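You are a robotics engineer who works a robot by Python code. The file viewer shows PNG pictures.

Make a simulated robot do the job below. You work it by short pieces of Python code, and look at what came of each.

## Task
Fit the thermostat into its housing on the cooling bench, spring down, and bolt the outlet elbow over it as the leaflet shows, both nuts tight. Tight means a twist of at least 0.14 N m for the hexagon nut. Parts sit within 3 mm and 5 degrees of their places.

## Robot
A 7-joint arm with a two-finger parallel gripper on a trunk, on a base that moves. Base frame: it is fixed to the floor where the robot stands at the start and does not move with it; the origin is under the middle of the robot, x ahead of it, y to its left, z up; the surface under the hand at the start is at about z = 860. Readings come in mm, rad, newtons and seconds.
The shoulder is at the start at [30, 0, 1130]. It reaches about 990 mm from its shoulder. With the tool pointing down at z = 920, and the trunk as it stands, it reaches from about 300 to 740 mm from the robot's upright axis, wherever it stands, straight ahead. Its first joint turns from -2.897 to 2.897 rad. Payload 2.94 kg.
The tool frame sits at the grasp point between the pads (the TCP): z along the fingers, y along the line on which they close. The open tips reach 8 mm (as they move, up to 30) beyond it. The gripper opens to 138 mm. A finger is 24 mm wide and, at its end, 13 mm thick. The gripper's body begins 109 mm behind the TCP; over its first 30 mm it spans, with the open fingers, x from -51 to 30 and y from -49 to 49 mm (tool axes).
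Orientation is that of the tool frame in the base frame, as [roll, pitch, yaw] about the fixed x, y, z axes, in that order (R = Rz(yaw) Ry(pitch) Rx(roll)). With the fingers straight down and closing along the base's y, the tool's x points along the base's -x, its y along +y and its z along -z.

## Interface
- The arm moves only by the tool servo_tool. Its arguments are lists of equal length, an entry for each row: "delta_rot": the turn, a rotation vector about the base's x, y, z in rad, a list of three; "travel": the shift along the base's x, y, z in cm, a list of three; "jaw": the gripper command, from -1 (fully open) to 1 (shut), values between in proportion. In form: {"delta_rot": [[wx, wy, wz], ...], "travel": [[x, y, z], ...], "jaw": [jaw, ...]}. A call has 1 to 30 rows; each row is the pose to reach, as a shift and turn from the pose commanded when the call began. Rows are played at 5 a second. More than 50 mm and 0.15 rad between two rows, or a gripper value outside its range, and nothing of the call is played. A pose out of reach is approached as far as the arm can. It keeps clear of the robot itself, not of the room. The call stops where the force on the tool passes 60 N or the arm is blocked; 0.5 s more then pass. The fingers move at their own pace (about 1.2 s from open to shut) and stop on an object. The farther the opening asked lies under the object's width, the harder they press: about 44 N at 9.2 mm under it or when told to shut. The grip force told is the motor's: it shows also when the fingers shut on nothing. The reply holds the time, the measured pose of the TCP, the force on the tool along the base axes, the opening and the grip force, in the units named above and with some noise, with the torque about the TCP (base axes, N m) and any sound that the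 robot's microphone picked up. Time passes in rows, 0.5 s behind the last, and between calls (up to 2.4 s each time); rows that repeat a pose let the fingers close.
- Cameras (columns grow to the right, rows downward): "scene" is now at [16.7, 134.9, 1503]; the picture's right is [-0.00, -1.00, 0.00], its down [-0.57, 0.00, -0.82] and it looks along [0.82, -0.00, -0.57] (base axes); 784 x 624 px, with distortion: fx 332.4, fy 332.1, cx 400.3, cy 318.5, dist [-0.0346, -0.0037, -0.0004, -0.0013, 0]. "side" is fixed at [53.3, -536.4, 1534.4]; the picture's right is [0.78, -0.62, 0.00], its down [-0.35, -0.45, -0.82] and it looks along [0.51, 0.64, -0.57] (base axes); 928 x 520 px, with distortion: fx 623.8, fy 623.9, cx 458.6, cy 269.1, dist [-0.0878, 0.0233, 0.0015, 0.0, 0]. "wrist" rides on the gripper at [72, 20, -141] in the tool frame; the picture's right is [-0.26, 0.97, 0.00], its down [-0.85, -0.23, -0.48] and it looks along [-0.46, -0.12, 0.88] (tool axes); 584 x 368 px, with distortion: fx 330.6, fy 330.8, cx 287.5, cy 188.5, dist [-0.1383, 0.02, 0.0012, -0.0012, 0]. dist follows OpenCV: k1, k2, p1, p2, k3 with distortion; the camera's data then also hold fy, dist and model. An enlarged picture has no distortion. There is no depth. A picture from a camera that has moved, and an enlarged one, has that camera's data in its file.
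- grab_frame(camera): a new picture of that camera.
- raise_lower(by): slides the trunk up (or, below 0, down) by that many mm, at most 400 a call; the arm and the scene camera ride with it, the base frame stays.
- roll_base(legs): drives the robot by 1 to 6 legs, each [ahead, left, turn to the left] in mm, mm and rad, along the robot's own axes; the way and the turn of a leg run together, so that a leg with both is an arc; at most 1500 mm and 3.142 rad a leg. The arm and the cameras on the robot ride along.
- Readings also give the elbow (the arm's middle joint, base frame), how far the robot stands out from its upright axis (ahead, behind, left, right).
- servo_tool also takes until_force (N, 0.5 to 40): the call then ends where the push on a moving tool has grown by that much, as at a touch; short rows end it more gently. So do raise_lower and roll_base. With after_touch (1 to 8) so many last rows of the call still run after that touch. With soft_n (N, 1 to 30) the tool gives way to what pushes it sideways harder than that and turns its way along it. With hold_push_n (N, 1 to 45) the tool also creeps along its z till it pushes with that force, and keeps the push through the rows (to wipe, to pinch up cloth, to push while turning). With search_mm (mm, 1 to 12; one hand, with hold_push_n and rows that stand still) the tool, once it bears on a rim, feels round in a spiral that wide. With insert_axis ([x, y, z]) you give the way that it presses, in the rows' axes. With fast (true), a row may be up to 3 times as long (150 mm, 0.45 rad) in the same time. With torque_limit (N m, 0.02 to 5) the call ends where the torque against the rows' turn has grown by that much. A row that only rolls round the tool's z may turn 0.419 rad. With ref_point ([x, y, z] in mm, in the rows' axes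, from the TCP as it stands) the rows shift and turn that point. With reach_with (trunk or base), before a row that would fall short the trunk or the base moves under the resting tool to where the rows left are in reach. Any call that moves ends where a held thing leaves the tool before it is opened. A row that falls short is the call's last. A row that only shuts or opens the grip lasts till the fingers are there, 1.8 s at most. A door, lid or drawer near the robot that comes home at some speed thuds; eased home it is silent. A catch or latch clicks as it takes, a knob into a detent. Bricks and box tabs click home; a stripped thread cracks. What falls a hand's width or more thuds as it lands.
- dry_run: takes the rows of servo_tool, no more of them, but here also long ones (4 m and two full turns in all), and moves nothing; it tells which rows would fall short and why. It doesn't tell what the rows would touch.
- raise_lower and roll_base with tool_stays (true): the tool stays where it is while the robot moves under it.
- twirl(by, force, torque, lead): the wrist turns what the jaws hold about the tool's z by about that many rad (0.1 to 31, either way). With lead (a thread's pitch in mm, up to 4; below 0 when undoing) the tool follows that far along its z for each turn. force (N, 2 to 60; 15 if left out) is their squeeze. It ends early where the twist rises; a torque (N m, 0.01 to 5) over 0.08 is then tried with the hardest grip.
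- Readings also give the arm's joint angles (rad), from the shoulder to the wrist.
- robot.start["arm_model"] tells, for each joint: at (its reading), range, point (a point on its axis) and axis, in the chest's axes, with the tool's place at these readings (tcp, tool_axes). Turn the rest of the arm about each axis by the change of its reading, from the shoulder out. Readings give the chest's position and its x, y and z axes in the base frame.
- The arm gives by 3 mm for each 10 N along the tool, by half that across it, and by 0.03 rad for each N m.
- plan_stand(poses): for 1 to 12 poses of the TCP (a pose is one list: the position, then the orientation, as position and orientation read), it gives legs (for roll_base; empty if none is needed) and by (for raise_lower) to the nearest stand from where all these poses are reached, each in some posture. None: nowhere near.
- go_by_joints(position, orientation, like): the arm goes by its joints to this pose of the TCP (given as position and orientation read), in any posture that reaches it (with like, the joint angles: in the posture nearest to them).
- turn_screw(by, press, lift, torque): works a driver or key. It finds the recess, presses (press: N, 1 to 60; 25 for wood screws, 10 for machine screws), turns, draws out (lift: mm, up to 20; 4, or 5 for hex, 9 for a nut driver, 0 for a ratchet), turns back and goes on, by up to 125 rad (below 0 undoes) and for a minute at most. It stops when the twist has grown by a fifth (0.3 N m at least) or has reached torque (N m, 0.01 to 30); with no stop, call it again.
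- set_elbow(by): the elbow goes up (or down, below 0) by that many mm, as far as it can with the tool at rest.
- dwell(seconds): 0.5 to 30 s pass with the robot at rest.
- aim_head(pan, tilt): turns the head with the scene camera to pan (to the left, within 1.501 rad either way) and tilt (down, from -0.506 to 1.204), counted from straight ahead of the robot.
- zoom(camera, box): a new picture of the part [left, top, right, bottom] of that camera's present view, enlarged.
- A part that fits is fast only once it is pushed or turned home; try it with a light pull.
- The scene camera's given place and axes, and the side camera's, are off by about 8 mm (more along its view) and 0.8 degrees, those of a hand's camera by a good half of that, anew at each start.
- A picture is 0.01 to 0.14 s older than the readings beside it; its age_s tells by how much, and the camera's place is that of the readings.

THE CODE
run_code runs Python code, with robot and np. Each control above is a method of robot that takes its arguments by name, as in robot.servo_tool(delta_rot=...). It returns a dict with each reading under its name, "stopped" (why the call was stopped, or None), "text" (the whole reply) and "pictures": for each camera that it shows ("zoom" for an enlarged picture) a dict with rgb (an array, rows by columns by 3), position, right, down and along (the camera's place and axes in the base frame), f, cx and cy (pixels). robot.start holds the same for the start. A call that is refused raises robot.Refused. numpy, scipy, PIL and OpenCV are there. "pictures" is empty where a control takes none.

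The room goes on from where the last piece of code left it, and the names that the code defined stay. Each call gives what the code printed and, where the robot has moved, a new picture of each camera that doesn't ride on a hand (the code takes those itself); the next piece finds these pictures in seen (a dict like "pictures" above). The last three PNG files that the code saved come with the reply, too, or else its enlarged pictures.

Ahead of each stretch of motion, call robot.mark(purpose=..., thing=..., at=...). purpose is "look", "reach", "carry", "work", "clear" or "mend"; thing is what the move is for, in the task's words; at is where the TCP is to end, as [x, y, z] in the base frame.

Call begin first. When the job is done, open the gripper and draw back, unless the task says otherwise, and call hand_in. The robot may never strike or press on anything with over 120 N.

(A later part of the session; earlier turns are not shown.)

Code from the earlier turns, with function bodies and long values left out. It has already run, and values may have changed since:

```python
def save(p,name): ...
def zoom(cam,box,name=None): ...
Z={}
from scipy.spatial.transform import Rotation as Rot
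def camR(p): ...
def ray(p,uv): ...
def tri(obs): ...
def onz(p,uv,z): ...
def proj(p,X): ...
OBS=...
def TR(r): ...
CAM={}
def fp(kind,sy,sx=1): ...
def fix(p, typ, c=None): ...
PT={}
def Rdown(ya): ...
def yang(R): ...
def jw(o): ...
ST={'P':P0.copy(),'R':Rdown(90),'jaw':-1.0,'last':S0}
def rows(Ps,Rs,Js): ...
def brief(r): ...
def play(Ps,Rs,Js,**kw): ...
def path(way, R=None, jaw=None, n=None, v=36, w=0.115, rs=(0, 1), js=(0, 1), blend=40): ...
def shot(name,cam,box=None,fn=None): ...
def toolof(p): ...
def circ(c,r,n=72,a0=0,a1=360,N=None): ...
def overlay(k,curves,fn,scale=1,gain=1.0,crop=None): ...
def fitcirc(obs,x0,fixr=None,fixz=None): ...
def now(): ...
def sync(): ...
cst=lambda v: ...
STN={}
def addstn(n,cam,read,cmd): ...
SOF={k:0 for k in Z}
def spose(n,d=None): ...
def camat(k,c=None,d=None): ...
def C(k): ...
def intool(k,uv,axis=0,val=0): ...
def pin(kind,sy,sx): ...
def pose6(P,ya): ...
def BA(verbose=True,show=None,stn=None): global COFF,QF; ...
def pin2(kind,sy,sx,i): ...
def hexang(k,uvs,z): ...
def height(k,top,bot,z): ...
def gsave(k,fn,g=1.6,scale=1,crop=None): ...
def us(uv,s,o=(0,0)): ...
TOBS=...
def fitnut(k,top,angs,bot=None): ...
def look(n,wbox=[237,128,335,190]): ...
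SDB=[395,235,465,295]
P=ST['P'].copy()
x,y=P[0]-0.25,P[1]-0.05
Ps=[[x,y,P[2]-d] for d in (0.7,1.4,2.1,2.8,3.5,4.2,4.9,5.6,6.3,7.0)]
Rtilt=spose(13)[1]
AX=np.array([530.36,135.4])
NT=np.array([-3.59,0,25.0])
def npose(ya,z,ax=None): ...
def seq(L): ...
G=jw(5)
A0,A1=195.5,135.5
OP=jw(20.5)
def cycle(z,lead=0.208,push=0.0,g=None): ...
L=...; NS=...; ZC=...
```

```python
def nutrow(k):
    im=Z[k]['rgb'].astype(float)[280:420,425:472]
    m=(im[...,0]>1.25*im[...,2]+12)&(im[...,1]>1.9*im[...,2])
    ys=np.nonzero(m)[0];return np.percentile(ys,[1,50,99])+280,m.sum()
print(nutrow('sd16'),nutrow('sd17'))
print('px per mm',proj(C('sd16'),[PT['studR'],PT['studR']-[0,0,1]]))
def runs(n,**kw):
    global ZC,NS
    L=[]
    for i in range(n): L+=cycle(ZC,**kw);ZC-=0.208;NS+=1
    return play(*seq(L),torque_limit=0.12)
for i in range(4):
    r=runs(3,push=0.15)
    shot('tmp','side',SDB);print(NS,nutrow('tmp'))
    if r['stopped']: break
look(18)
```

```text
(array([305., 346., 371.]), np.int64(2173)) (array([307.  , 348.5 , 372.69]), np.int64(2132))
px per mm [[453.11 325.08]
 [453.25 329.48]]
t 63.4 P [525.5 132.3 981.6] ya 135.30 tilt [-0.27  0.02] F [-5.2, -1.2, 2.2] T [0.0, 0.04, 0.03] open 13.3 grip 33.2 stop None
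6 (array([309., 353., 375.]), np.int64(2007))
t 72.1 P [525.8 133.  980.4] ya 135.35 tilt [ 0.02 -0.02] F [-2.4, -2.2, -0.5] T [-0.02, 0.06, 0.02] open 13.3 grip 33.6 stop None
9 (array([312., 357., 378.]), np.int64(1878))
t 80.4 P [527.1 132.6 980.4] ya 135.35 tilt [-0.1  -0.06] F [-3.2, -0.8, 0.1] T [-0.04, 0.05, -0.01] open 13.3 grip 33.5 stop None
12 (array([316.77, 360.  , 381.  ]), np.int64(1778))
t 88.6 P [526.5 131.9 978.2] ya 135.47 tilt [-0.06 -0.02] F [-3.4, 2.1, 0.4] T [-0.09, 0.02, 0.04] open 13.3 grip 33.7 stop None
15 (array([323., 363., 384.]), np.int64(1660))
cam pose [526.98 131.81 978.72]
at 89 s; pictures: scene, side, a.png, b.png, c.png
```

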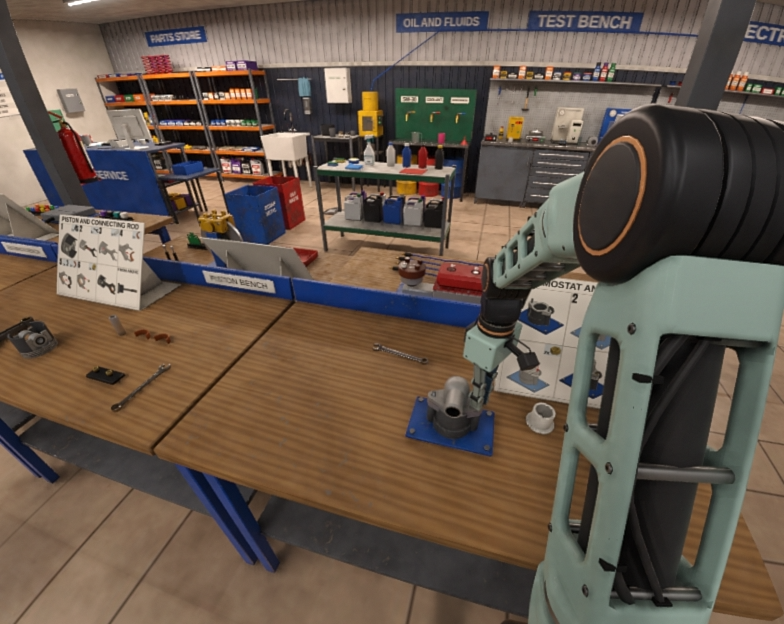

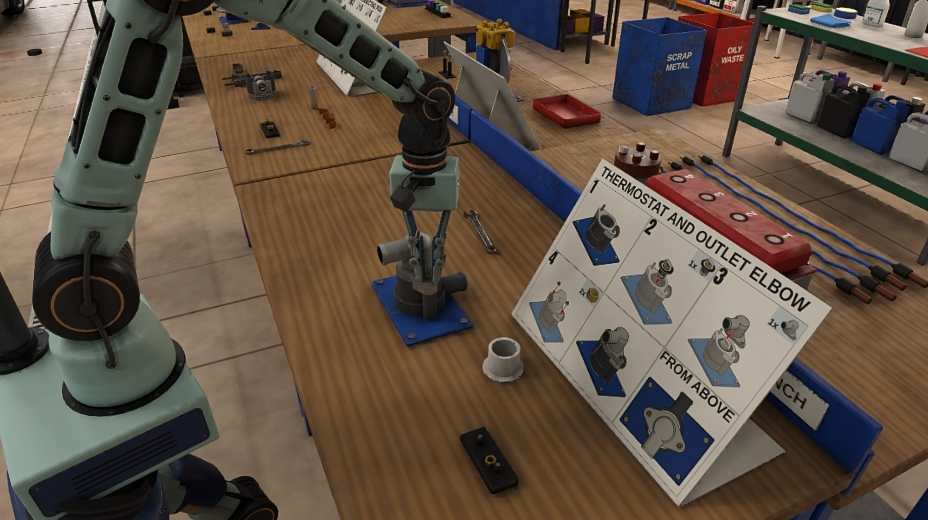

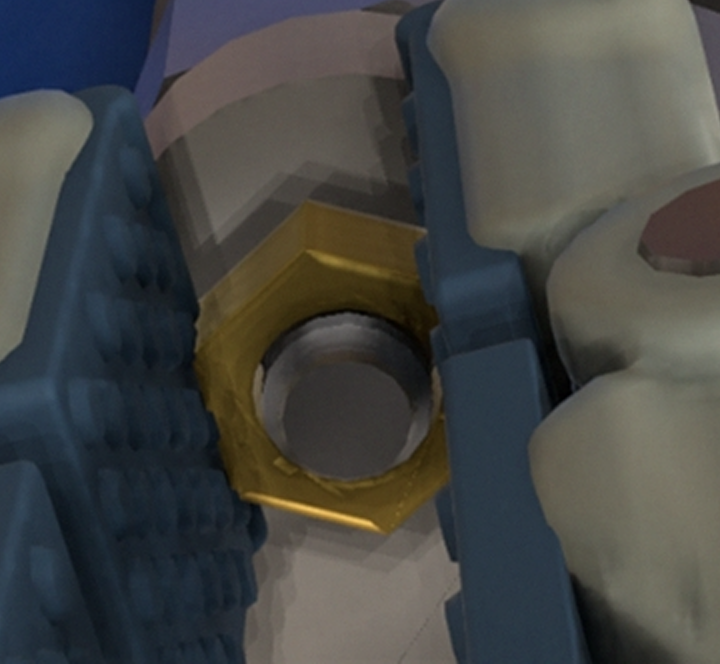

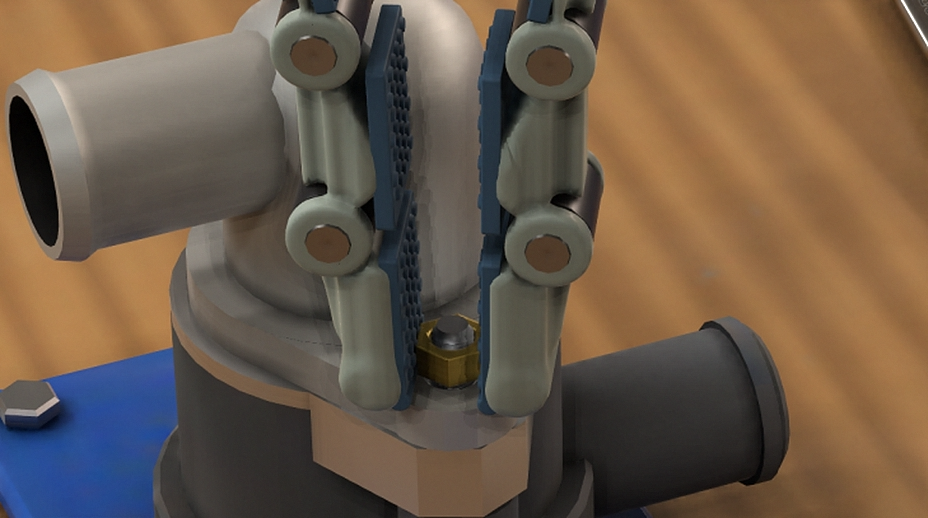

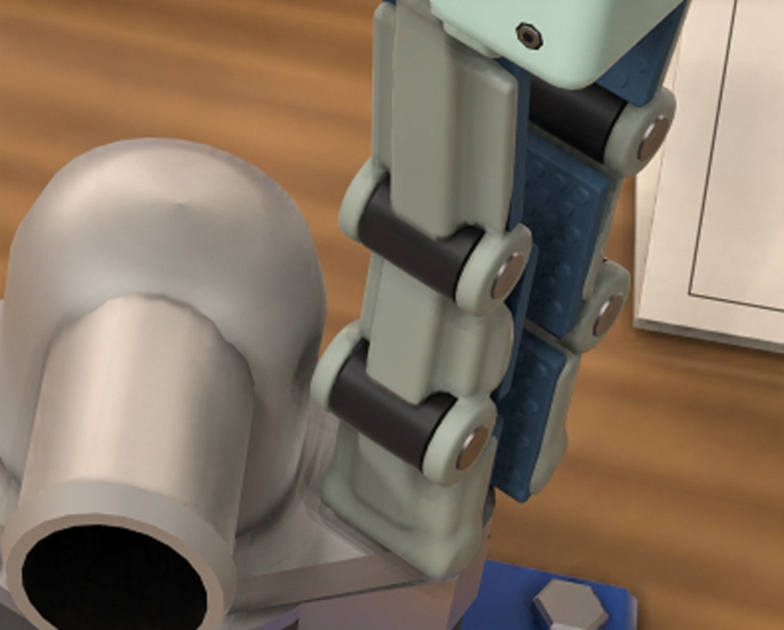

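```python
v=PT['studR'].copy();v[:2]+=7.5*np.array([np.cos(np.radians(225.5)),np.sin(np.radians(225.5))])
for z in (947.6,948.6,949.6,956): print(z,proj(C('sd18'),[v[0],v[1],z]))
AX=AX+[-0.4,0]
r=runs(3,push=0.1);shot('tmp','side',SDB);print(NS,nutrow('tmp'))
shot('sdz','side',[415,262,445,287]);SOF['sdz']=0
overlay('sdz',[circ([PT['studR'][0],PT['studR'][1],947.6],7.5,7,225.5,585.5),circ(PT['studR'],3.2,20)],'a.png',1,1.8)
```

```text
947.6 [[448.99 395.19]]
948.6 [[448.85 390.82]]
949.6 [[448.71 386.46]]
956 [[447.83 358.38]]
t 97.8 P [527.1 133.8 978. ] ya 135.24 tilt [0.02 0.15] F [2.0, 0.9, 1.1] T [0.13, 0.08, 0.02] open 13.3 grip 34.8 stop None
18 (array([326., 366., 386.]), np.int64(1614))
at 98 s; pictures: scene, side, a.png
```

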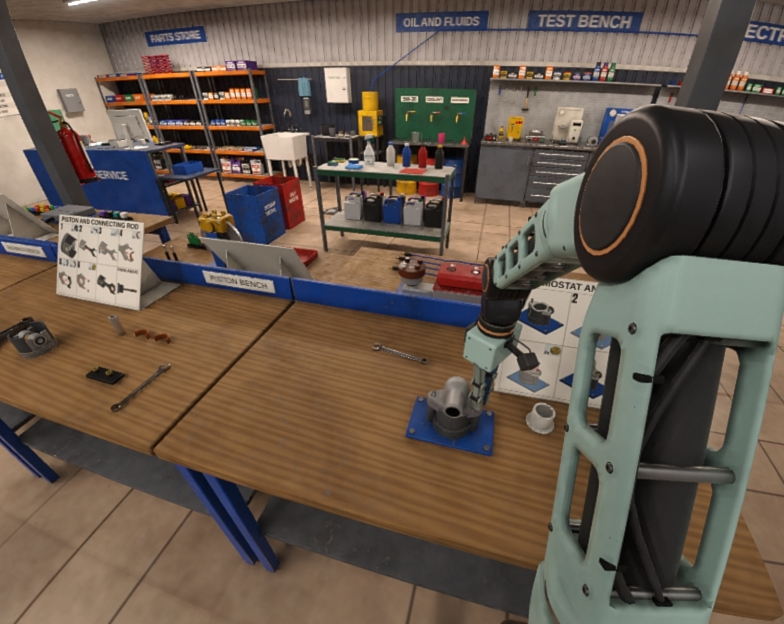

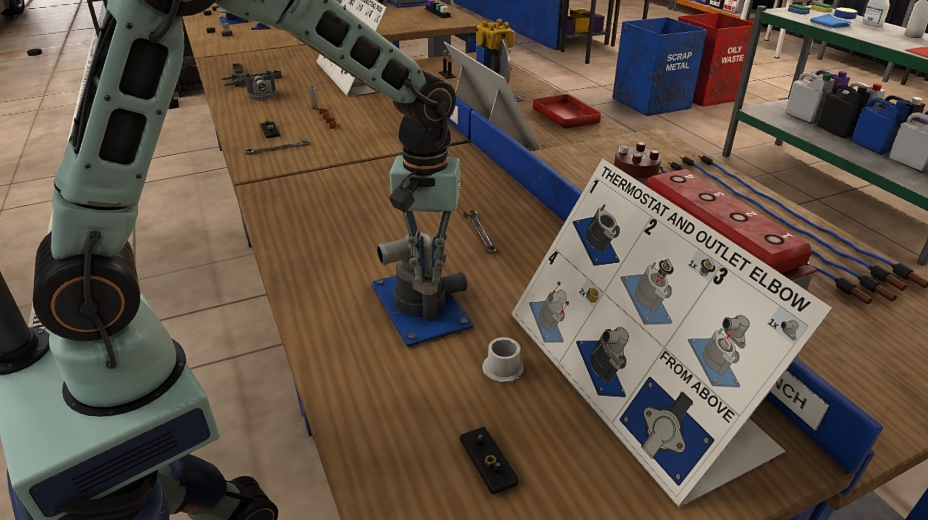

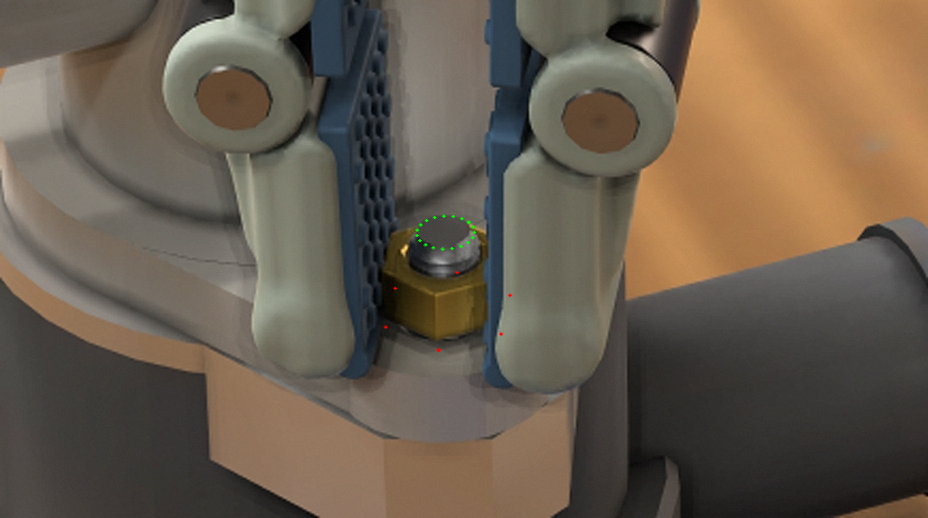

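```python
AX=AX+[0.15,0]
def cycle2(z,g,lead=0.208):
    L=[(A1,z,OP),(A1+20,z,OP),(A1+43,z,OP),(A0,z,OP),(A0,z,g)]
    return L+[(A0-60*u,z-lead*u,g) for u in (0.2,0.4,0.6,0.8,1.0)]
def seatrun(nmax,zmin):
    global ZC,NS
    for i in range(nmax):
        keep=(ST['P'].copy(),ST['R'].copy())
        r=play(*seq(cycle2(ZC,jw(9.5))),torque_limit=0.09);NS+=1;ZC=max(zmin,ZC-0.208)
        shot('tmp','side',SDB);print(NS,ZC,nutrow('tmp'))
        if r['stopped'] or abs(r['torque'][2])>0.08 or r['opening']>13.9: break
    return r
r=seatrun(8,977.7)
look(19)
```

```text
t 101.0 P [527.2 132.  977.6] ya 135.41 tilt [-0.06  0.06] F [-1.6, -1.7, -0.6] T [0.01, 0.07, 0.02] open 13.3 grip 17.5 stop None
19 978.3560000000006 (array([328., 367., 388.]), np.int64(1677))
t 104.3 P [527.3 132.  977.4] ya 135.58 tilt [-0.11  0.18] F [-2.2, -0.1, -0.9] T [0.03, 0.03, 0.02] open 13.3 grip 16.6 stop None
20 978.1480000000006 (array([329., 368., 388.]), np.int64(1604))
t 107.5 P [527.5 133.6 977.3] ya 135.53 tilt [0.01 0.31] F [-1.0, 2.2, 0.2] T [0.07, 0.0, 0.01] open 13.3 grip 15.1 stop None
21 977.9400000000006 (array([331., 369., 389.]), np.int64(1652))
t 110.7 P [525.9 133.  977.2] ya 135.41 tilt [ 0.02 -0.1 ] F [-1.8, -0.3, 0.9] T [0.0, -0.02, 0.01] open 13.3 grip 15.0 stop None
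22 977.7320000000007 (array([332., 370., 391.]), np.int64(1650))
t 114.0 P [526.2 133.3 977.1] ya 135.24 tilt [0.06 0.35] F [-1.6, 0.9, 0.2] T [0.03, -0.01, 0.01] open 13.3 grip 15.1 stop None
23 977.7 (array([333., 371., 391.]), np.int64(1654))
t 117.3 P [526.1 133.1 977.4] ya 135.58 tilt [-0.35  0.02] F [-2.5, 0.0, 0.0] T [-0.01, 0.07, 0.08] open 13.3 grip 14.7 stop None
24 977.7 (array([333.35, 372.  , 392.  ]), np.int64(1636))
time: 120.2
position: [529.4, 131.3, 977.5]
orientation: [3.137, 0.002, -1.7]
contact_force: [-0.6, 1.3, 0.6]
torque: [0.02, 0.05, 0.08]
opening: 13.3
grip_force: 14.9
joint angles: [0.283, 0.4, 0.234, 1.88, -0.115, 0.88, -1.431]
elbow: [240.3, 128.7, 1448.3]
joints allow a turn about the tool's z of: [5.411, -2.269]
trunk travel left (down, up): [-350.0, 104.0]
robot x, y, heading: [43.9, 170.8, 0.003]
stands out: [537.0, 283.0, 283.0, 283.0]
chest position: [44.2, 169.6, 1129.4]
chest axes: [[1.0, 0.0031, 0.0001], [-0.0031, 1.0, -0.0001], [-0.0001, 0.0001, 1.0]]
head pan, tilt: [-0.002, 0.607]
stopped in row 9: the torque grew by the amount asked; the commanded pose is now the measured one
t 120.2 P [529.4 131.3 977.5] ya 172.60 tilt [-0.25  0.15] F [-0.6, 1.3, 0.6] T [0.02, 0.05, 0.08] open 13.3 grip 14.9 stop stopped in row 9: the torque grew by the amount asked; the commanded pose is now the measured one
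25 977.7 (array([356.12, 373.  , 390.  ]), np.int64(413))
cam pose [530.66 131.37 977.06]
at 120 s; pictures: scene, side, a.png, b.png, c.png
```

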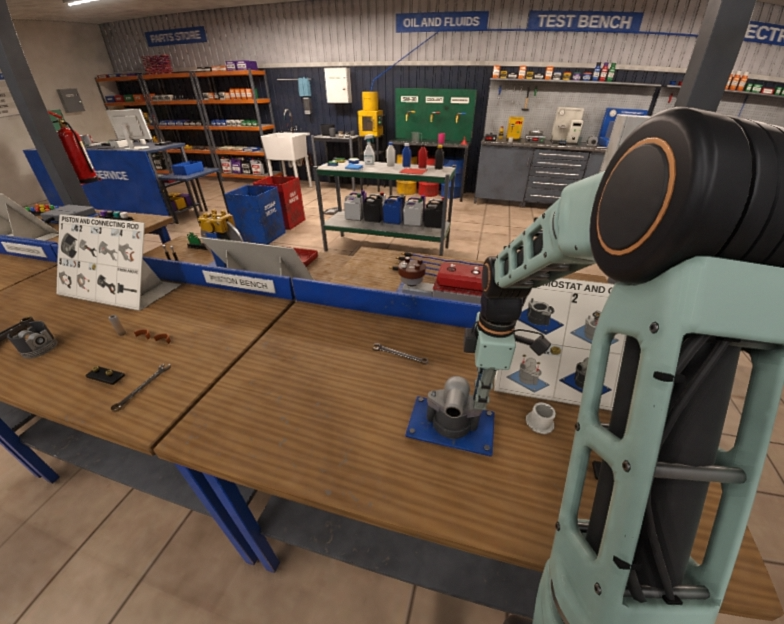

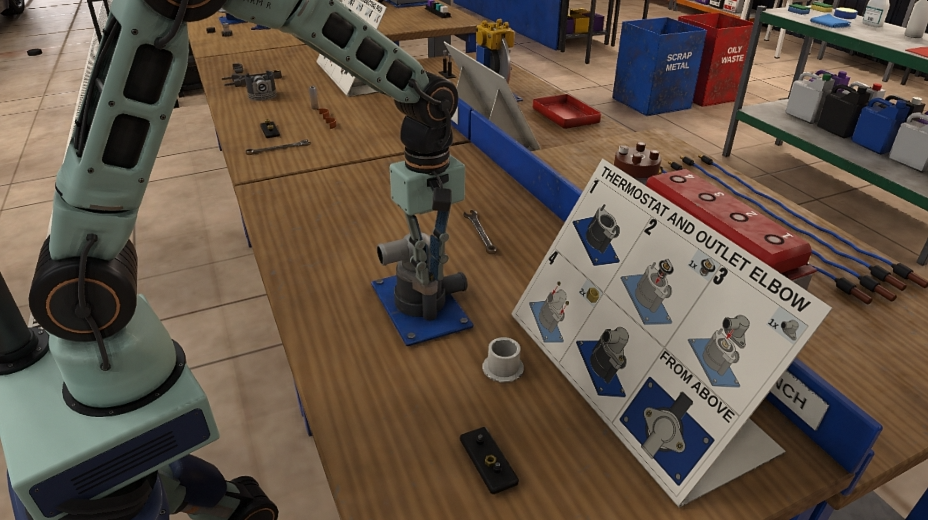

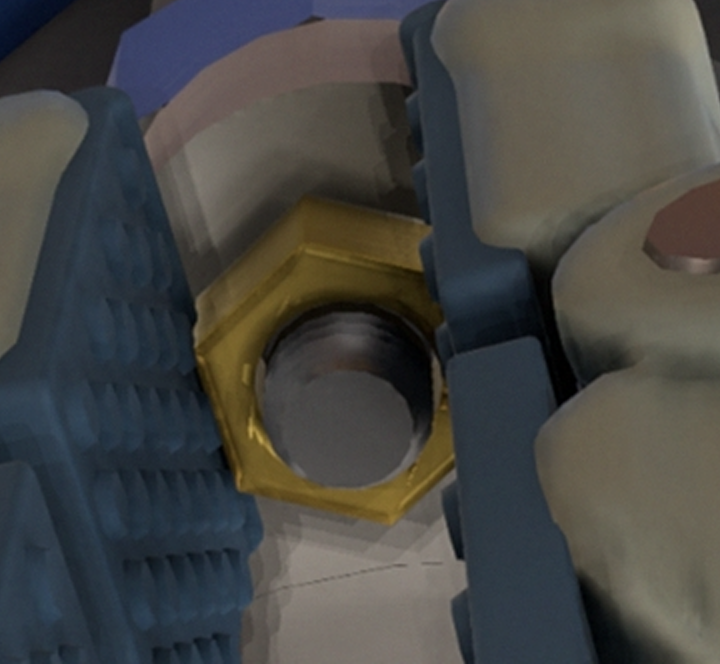

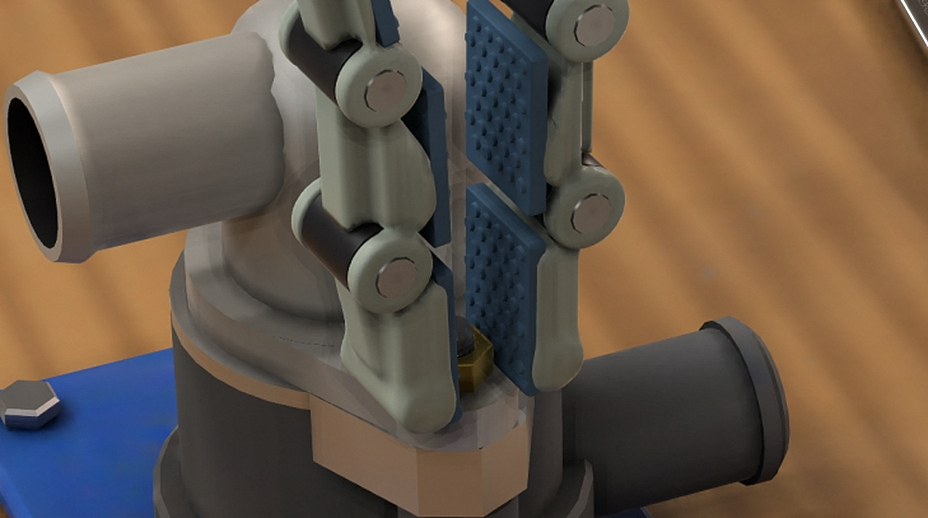

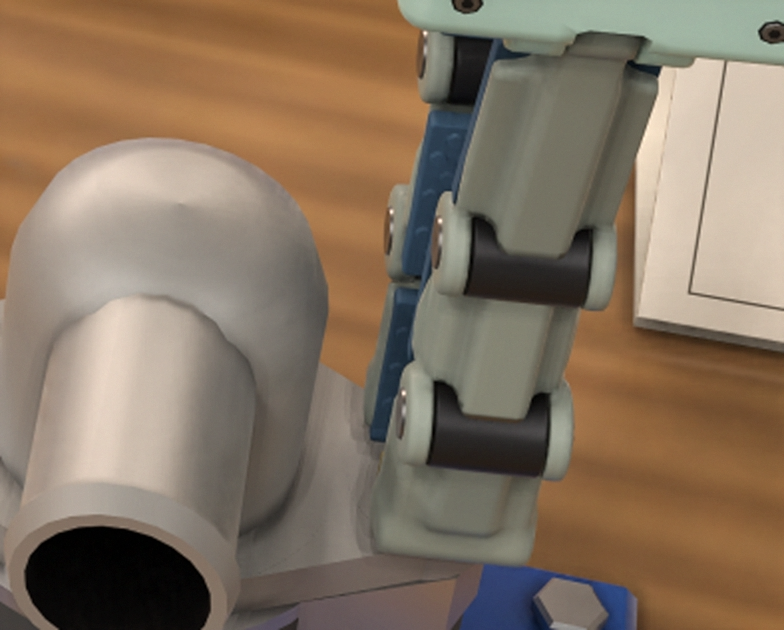

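```python
ya=yang(ST['R'])%360;ST['P']=npose(ya,977.5)[0]
Rk=ST['R'].copy();Pk=ST['P'].copy()
def turnrows(Pk,Rk,degs,j,lead=1.25):
    c=Pk+Rk@NT;Ps=[];Rs=[]
    for d in degs:
        Q=Rot.from_euler('z',-d,degrees=True).as_matrix();Ps.append(c+Q@(Pk-c)-[0,0,lead*d/360]);Rs.append(Q@Rk)
    return Ps,Rs,[j]*len(degs)
r=play(*turnrows(Pk,Rk,[0]+list(np.arange(2.5,36,2.5)),1.0),torque_limit=0.14)
look(20)
```

```text
time: 121.7
position: [529.2, 131.3, 977.4]
orientation: [3.137, 0.002, -1.754]
contact_force: [-0.5, 0.8, 0.1]
torque: [-0.07, 0.03, -0.07]
opening: 12.7
grip_force: 44.0
joint angles: [0.276, 0.398, 0.223, 1.881, -0.108, 0.88, -1.384]
elbow: [240.0, 131.0, 1446.5]
joints allow a turn about the tool's z of: [5.411, -2.443]
trunk travel left (down, up): [-350.0, 104.0]
robot x, y, heading: [43.9, 170.8, 0.003]
stands out: [538.0, 283.0, 283.0, 283.0]
chest position: [44.2, 169.6, 1129.4]
chest axes: [[1.0, 0.003, 0.0], [-0.003, 1.0, -0.0001], [0.0, 0.0001, 1.0]]
head pan, tilt: [-0.002, 0.607]
stopped in row 4: the torque grew by the amount asked; the commanded pose is now the measured one
t 121.7 P [529.2 131.3 977.4] ya 169.50 tilt [-0.24  0.16] F [-0.5, 0.8, 0.1] T [-0.07, 0.03, -0.07] open 12.7 grip 44.0 stop stopped in row 4: the torque grew by the amount asked; the commanded pose is now the measured one
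cam pose [529.3  130.68 977.71]
at 122 s; pictures: scene, side, a.png, b.png, c.png
```

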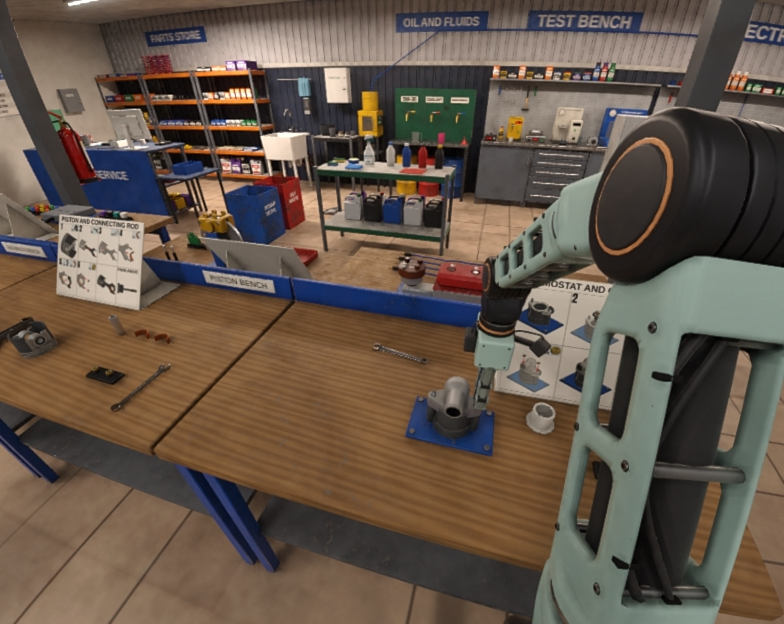

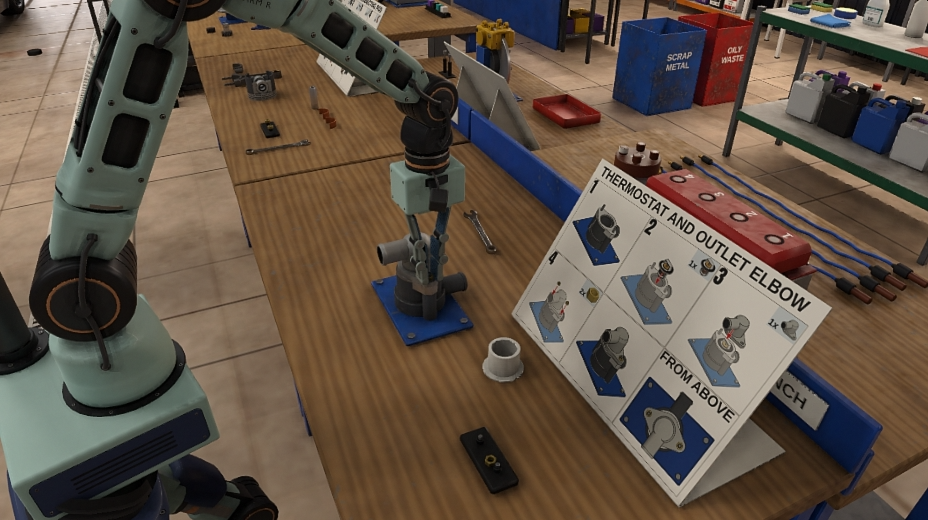

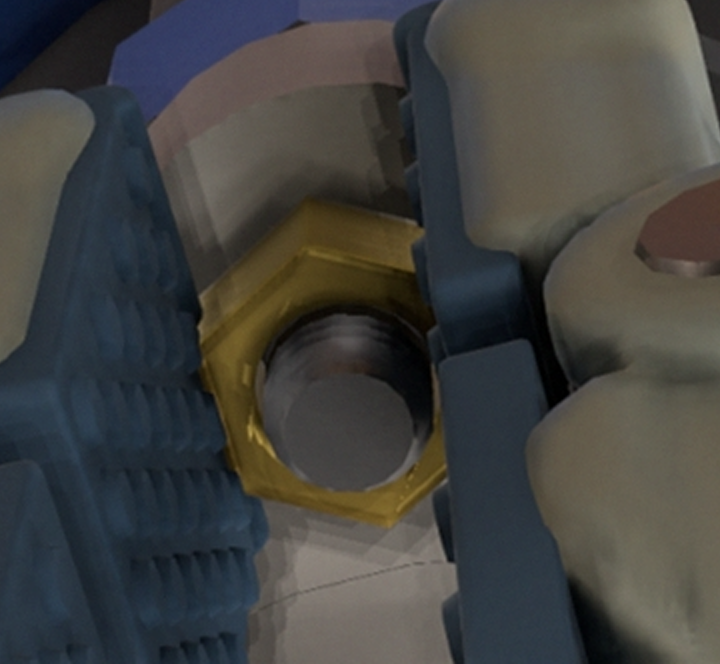

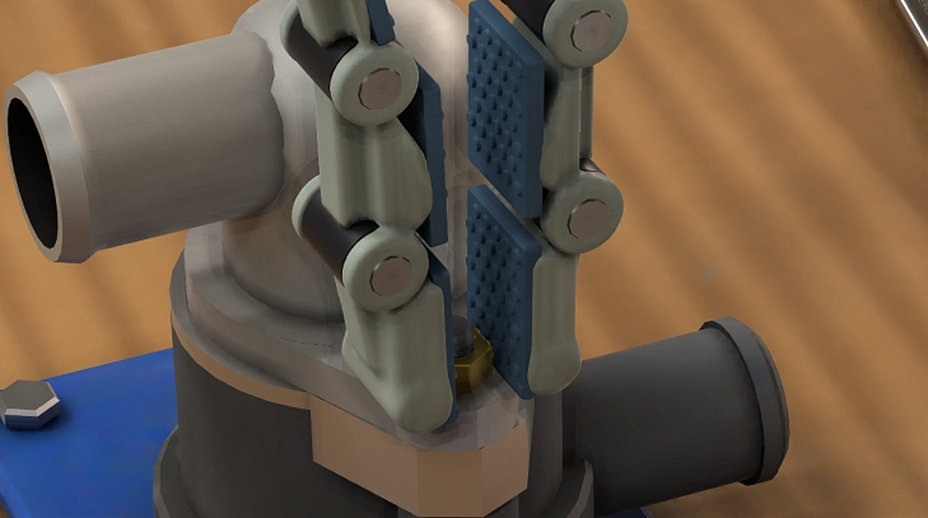

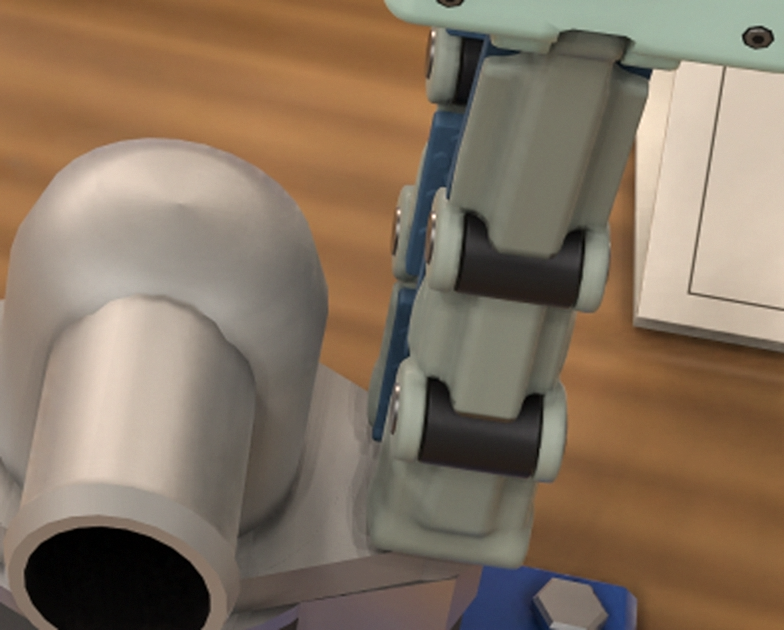

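```python
ya=yang(ST['R'])%360;ST['P']=npose(ya,977.5)[0]
def tighten(goal=0.21,step=1.5,nmax=8):
    for i in range(nmax):
        r=play(*turnrows(ST['P'].copy(),ST['R'].copy(),[step,step,step],1.0))
        F=np.array(r['contact_force']);off=ST['R']@NT/1000
        tz=r['torque'][2]-np.cross(off,F)[2];print('twist about the stud %.3f'%tz,[l for l in r['text'].split('\n') if 'sound' in l or 'mean' in l or 'crack' in l])
        if tz>=goal or r['stopped']: break
    return r
r=tighten()
look(21)
```

```text
t 122.3 P [529.1 131.2 977.4] ya 168.82 tilt [-0.4  0.2] F [-0.9, -0.3, -0.8] T [0.0, 0.0, 0.18] open 13.3 grip 44.0 stop None
twist about the stud 0.177 ['mean force: [-0.26, -0.03, 0.42]']
t 123.0 P [529.  131.3 977.4] ya 167.04 tilt [-0.16  0.21] F [1.8, -0.4, -0.9] T [-0.03, 0.0, 0.16] open 13.3 grip 44.0 stop None
twist about the stud 0.167 ['mean force: [0.9, 0.03, 0.22]']
t 123.7 P [528.9 131.3 977.4] ya 165.61 tilt [-0.28  0.43] F [-1.4, -0.4, 1.0] T [-0.04, 0.01, 0.25] open 13.3 grip 43.9 stop None
twist about the stud 0.245 ['mean force: [0.73, 0.12, 0.31]']
cam pose [528.83 131.18 978.47]
at 124 s; pictures: scene, side, a.png, b.png, c.png
```

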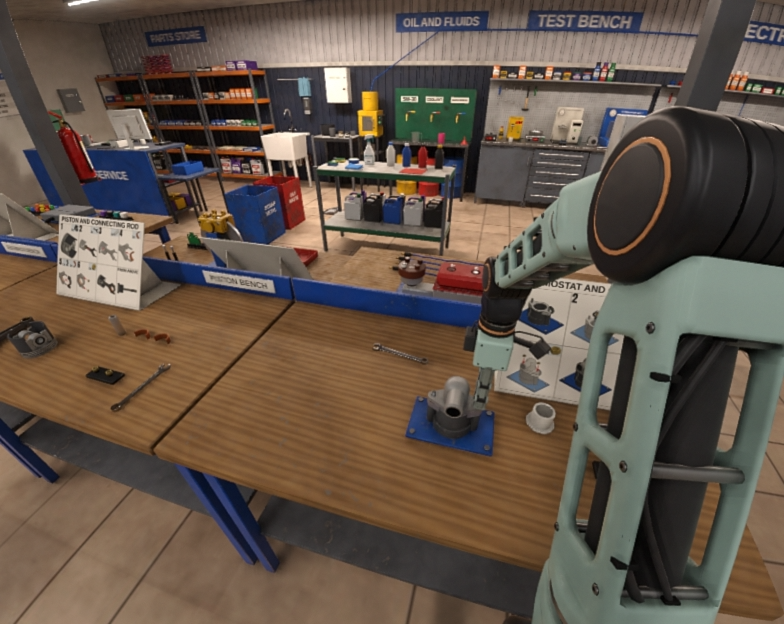

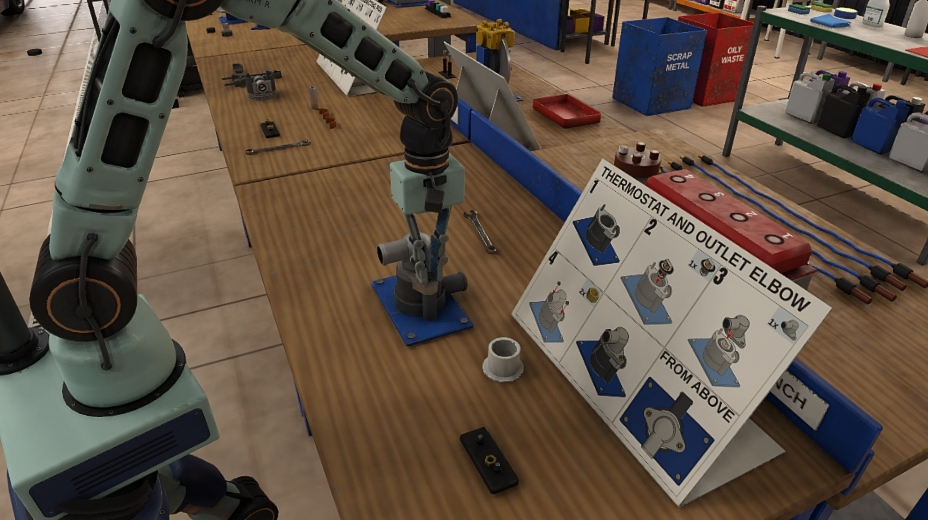

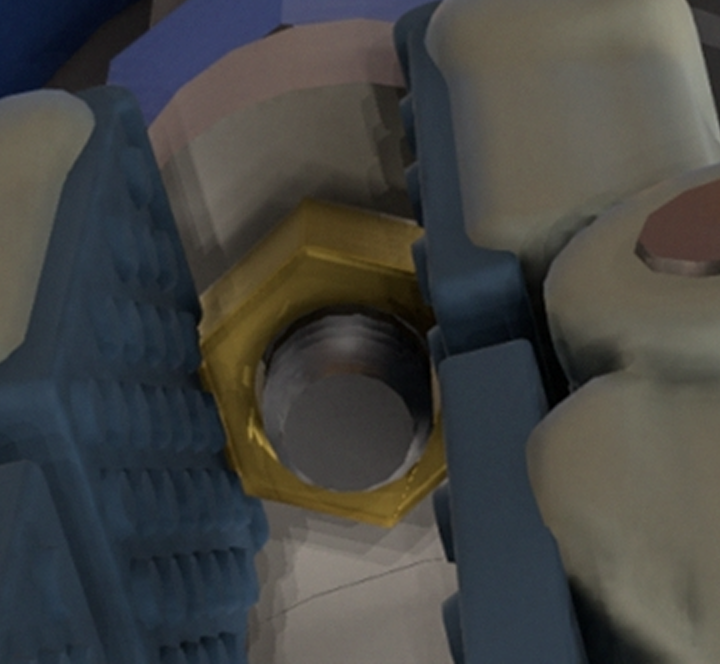

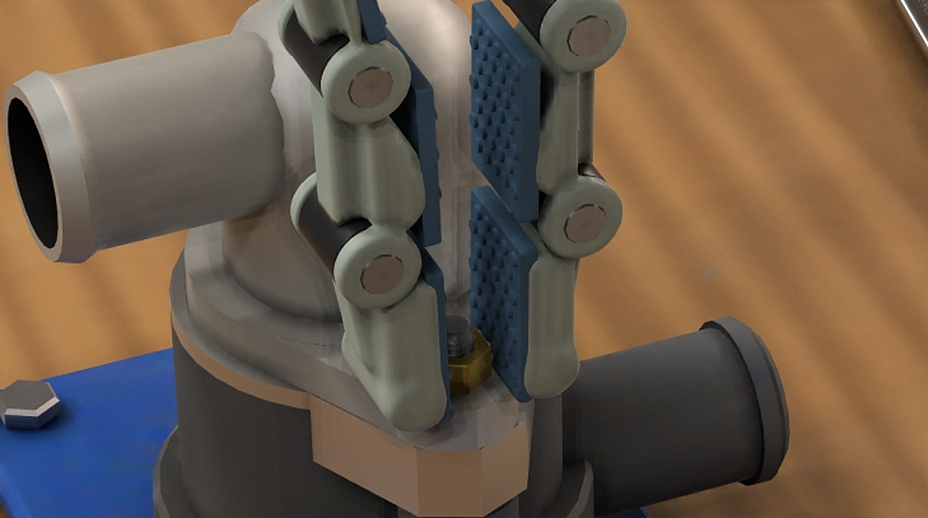

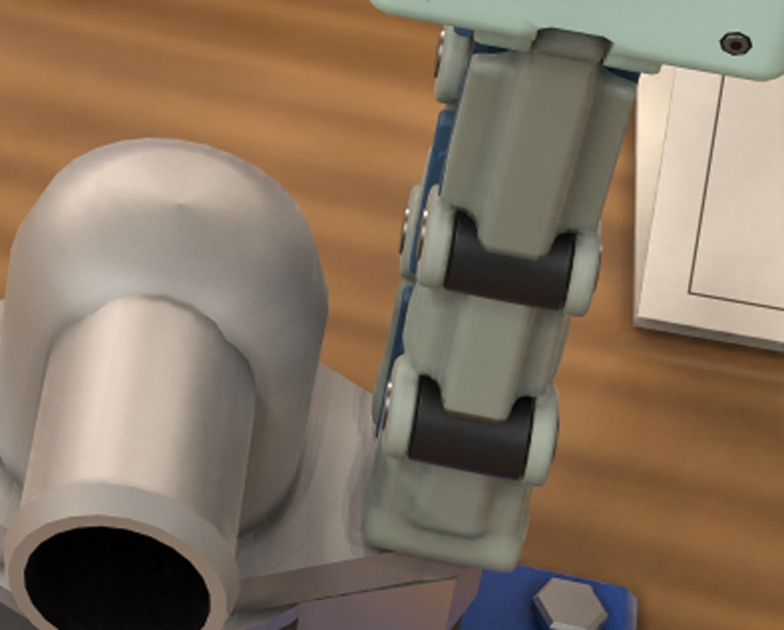

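```python
robot.mark(purpose='clear',thing='first nut',at=[525,115,1015])
P=ST['P'].copy()
r=play([P+[0,0,0.3]],[ST['R']],[jw(21)])
robot.mark(purpose='reach',thing='second nut',at=[409,-153,902])
Rg=Rdown(7.5);tgt=PT['nutB']+3.5*Rg[:,0]
pp=path([[P[0]-1,P[1]-3,1022],[tgt[0]+6,tgt[1]+15,1000],[tgt[0],tgt[1],935]],Rg,jw(28),n=28,rs=(0.13,0.93),js=(0.2,0.8),blend=45)
print(np.array(pp[0])[:9],np.round([yang(R) for R in pp[1]]));t=robot.dry_run(**rows(*pp))['text'];print(t)
if 'every row' in t:
    r=play(*pp);print(r['joint angles'])
    shot('w22','wrist',[215,90,355,180],'a.png');shot('sd22','side',[440,410,550,500],'b.png');shot('sd22h','side',[395,235,465,295],'c.png')
    addstn(22,CAM['w22'][1],r['position'],None);SOF['w22']=SOF['sd22']=SOF['sd22h']=22;print(CAM['w22'][1][0])
```

```text
t 124.3 P [528.9 131.1 977.5] ya 165.32 tilt [-0.18  0.34] F [0.1, -0.1, -0.5] T [0.0, 0.01, 0.01] open 21.3 grip 0.2 stop None
[[ 529.12  131.75  980.32]
 [ 528.95  131.24  987.93]
 [ 528.64  130.34 1000.61]
 [ 525.73  123.25 1013.18]
 [ 520.19  110.06 1018.14]
 [ 514.27   96.04 1019.03]
 [ 508.35   82.01 1018.14]
 [ 502.42   68.   1016.99]
 [ 496.5    53.98 1015.84]] [165. 165. 165. 165. 163. 155. 147. 139. 132. 124. 116. 108. 100.  92.  84.  76.  69.  61.  53.  45.  37.  29.  21.  13.   8.   8.   8.   8.]
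every row is in reach
t 130.2 P [ 410.2 -154.6  936. ] ya 7.52 tilt [-0.15 -0.02] F [-0.5, -0.4, -0.2] T [0.01, -0.01, 0.0] open 27.8 grip 0.1 stop None
[0.463, 0.513, -0.389, 1.88, 0.262, 0.801, 0.45]
[ 410.12 -154.87  934.52]
at 130 s; pictures: scene, side, a.png, b.png, c.png
```

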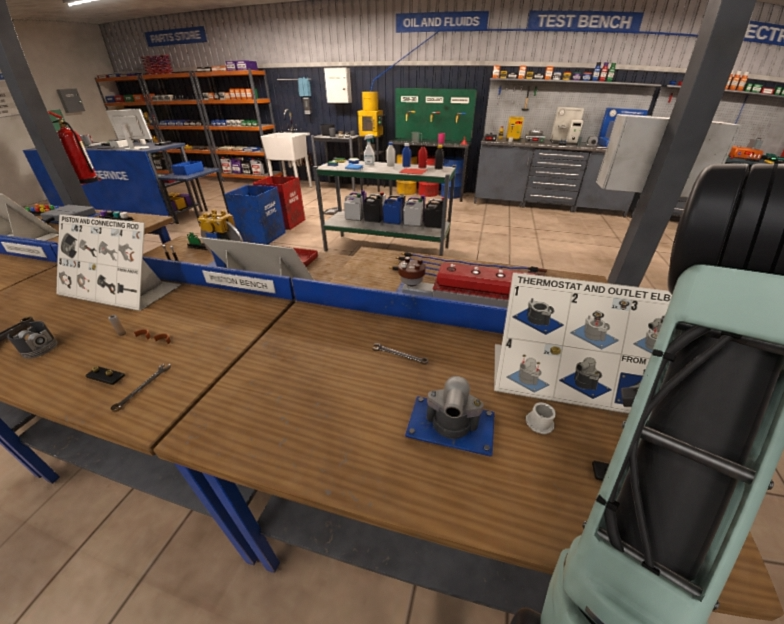

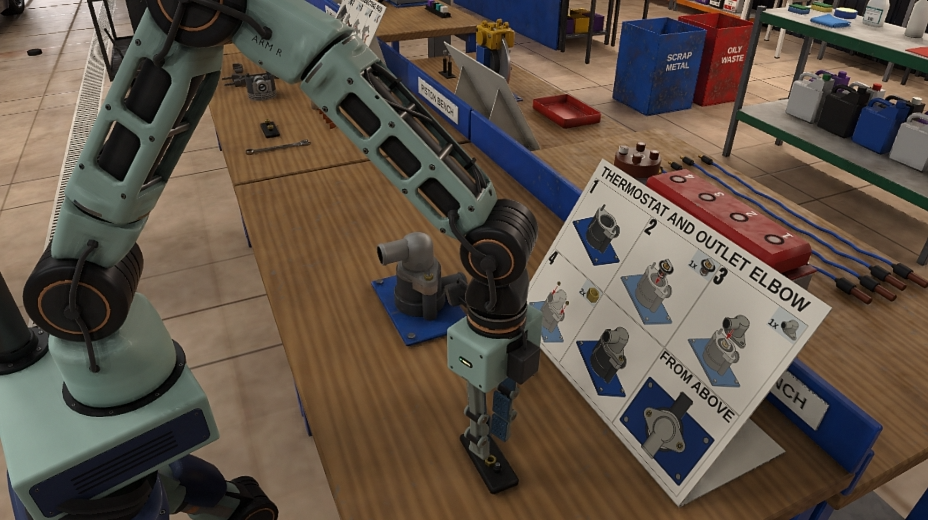

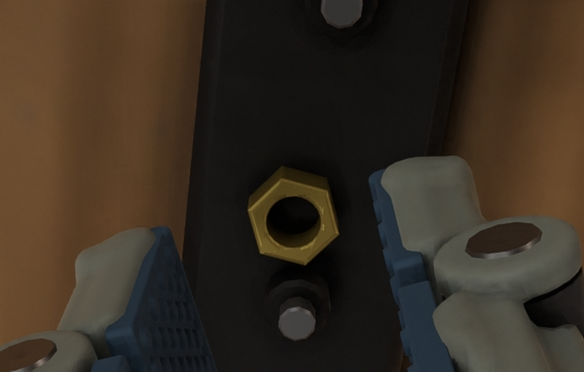

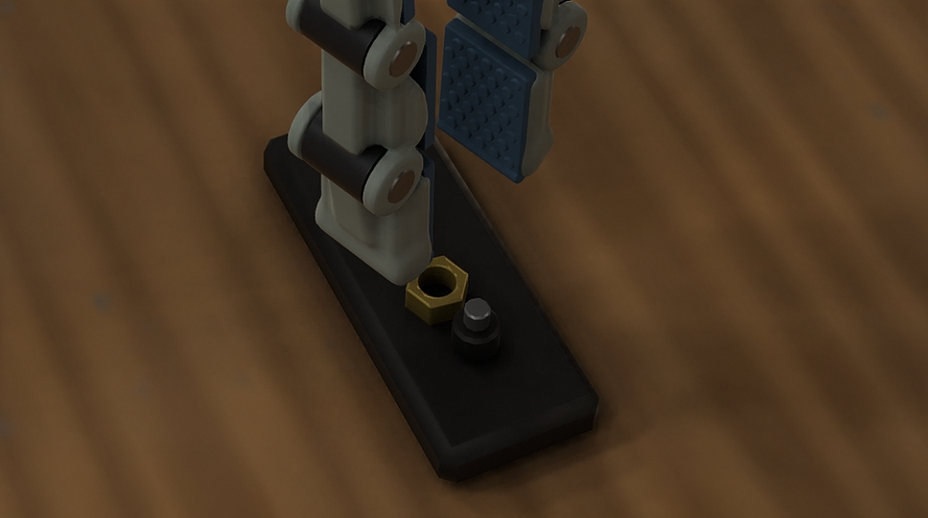

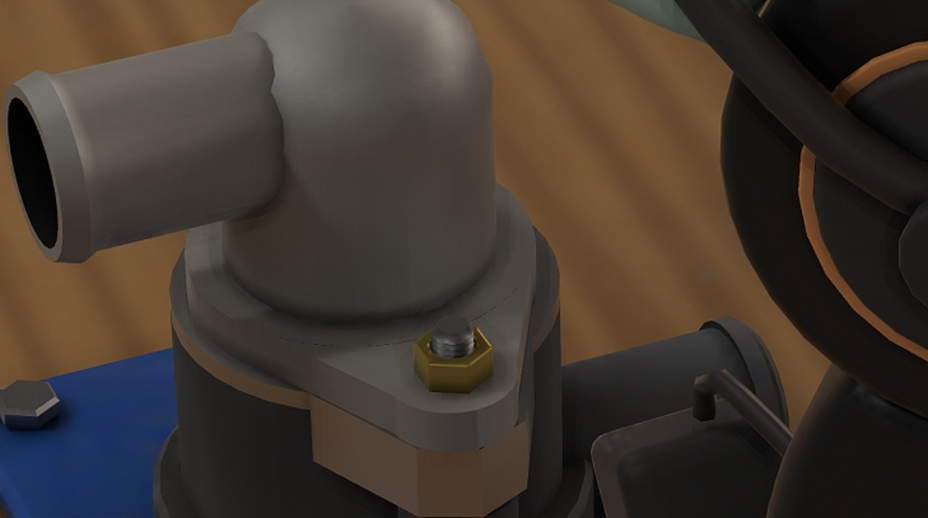

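```python
vB=[(282,178),(326,188),(339,232),(307,265),(262,255),(249,211)]
OBS['nutB']+=[('w22',tuple(np.mean(vB,0))),('sd22',(437,281))];OBS['peg']+=[('w22',(297,323)),('sd22',(477,309))]
TOBS+=[('w22',(504,240),pin2('d',1,1,16)),('sd22',(403,186),pin2('d',-1,-1,16)),('sd22',(404,60),pin2('m',-1,-1,16)),('sd22',(568,42),pin2('d',1,-1,16))]
for n in [14,15,16,17,18,19,20,21]:
    STN[n]['fixed']=True
_hold={n:STN.pop(n) for n in [14,15,16,17,18,19,20,21]}
BA(show=['nutB','peg','studL'],stn=[22])
cB,aB=hexang('w22',vB,PT['nutB'][2])
P,R=spose(22);print('nut in tool',R.T@(cB-P),'peg',R.T@(PT['peg']-P))
```

```text
scene [5.58 4.69 1.12] [-0.29  0.08 -0.53]
side [-2.81  0.47  2.01] [-0.03  0.42  0.12]
wrist [ 1.31  2.87 -0.58] [ 0.19  0.12 -0.35]
scene2 [5.6  5.32 1.56] [-0.25  0.08 -0.51]
fingers [ 13.28  82.7  -28.62  84.08 -68.18  11.76  69.45   8.01  19.53  -8.34  20.6  -48.48  40.07  -7.23  40.88 -46.95  27.84  -7.21  28.73 -46.94  19.96  -8.23
  20.98 -48.09]
studL [553.99 226.4  958.3 ] +- [0.31 0.33 0.64]
nutB [ 409.75 -156.94  877.71] +- [0.34 0.33 0.71]
peg [ 408.56 -171.88  883.07] +- [0.36 0.34 0.7 ]
stn 22 [ 410.   -154.78  935.29] ya 7.73 [-0.16  0.01] -cam [-0.12  0.09  0.78] -read [-0.2  -0.18 -0.71]
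big res [('nutA', 'sd_n', [-0.5, 2.3]), ('nutB', 'w1_n', [1.7, -3.0]), ('tool', 'sc_g', [-4.4, -2.0])]
hex c [ 409.89 -156.92  877.71] R 7.483956432572682 flat normal 9.23332457414785
nut in tool [-2.14 -0.23 57.58] peg [-16.78  -3.58  52.22]
at 130 s; pictures: none, as the robot has not moved
```

```python
ST['P'],ST['R']=spose(22)
Rg=Rot.from_euler('z',1.0,degrees=True).as_matrix()@ST['R'];tgt=np.array([409.85,-156.93,901.6])+3.6*Rg[:,0]*[1,1,0]
Ps,Rs,Js=path([tgt+[0,0,12],tgt],Rg,jw(21),n=6,blend=5)
r=play(Ps+[Ps[-1]]*2,Rs+[Rs[-1]]*2,Js+[jw(15),jw(3)])
shot('w23','wrist',[237,128,335,190]);shot('sd23','side',[455,425,535,490],'b.png')
addstn(23,CAM['w23'][1],r['position'],None);SOF['w23']=SOF['sd23']=23;print(CAM['w23'][1][0]);gsave('w23','a.png',1.7,2,(120,40,480,372))
```

```text
t 132.5 P [ 406.7 -152.2  901.5] ya 8.66 tilt [-0.11  0.1 ] F [0.1, -0.7, 0.6] T [0.02, -0.04, 0.02] open 13.7 grip 37.3 stop None
[ 409.3  -151.86  902.68]
at 133 s; pictures: scene, side, b.png, a.png
```

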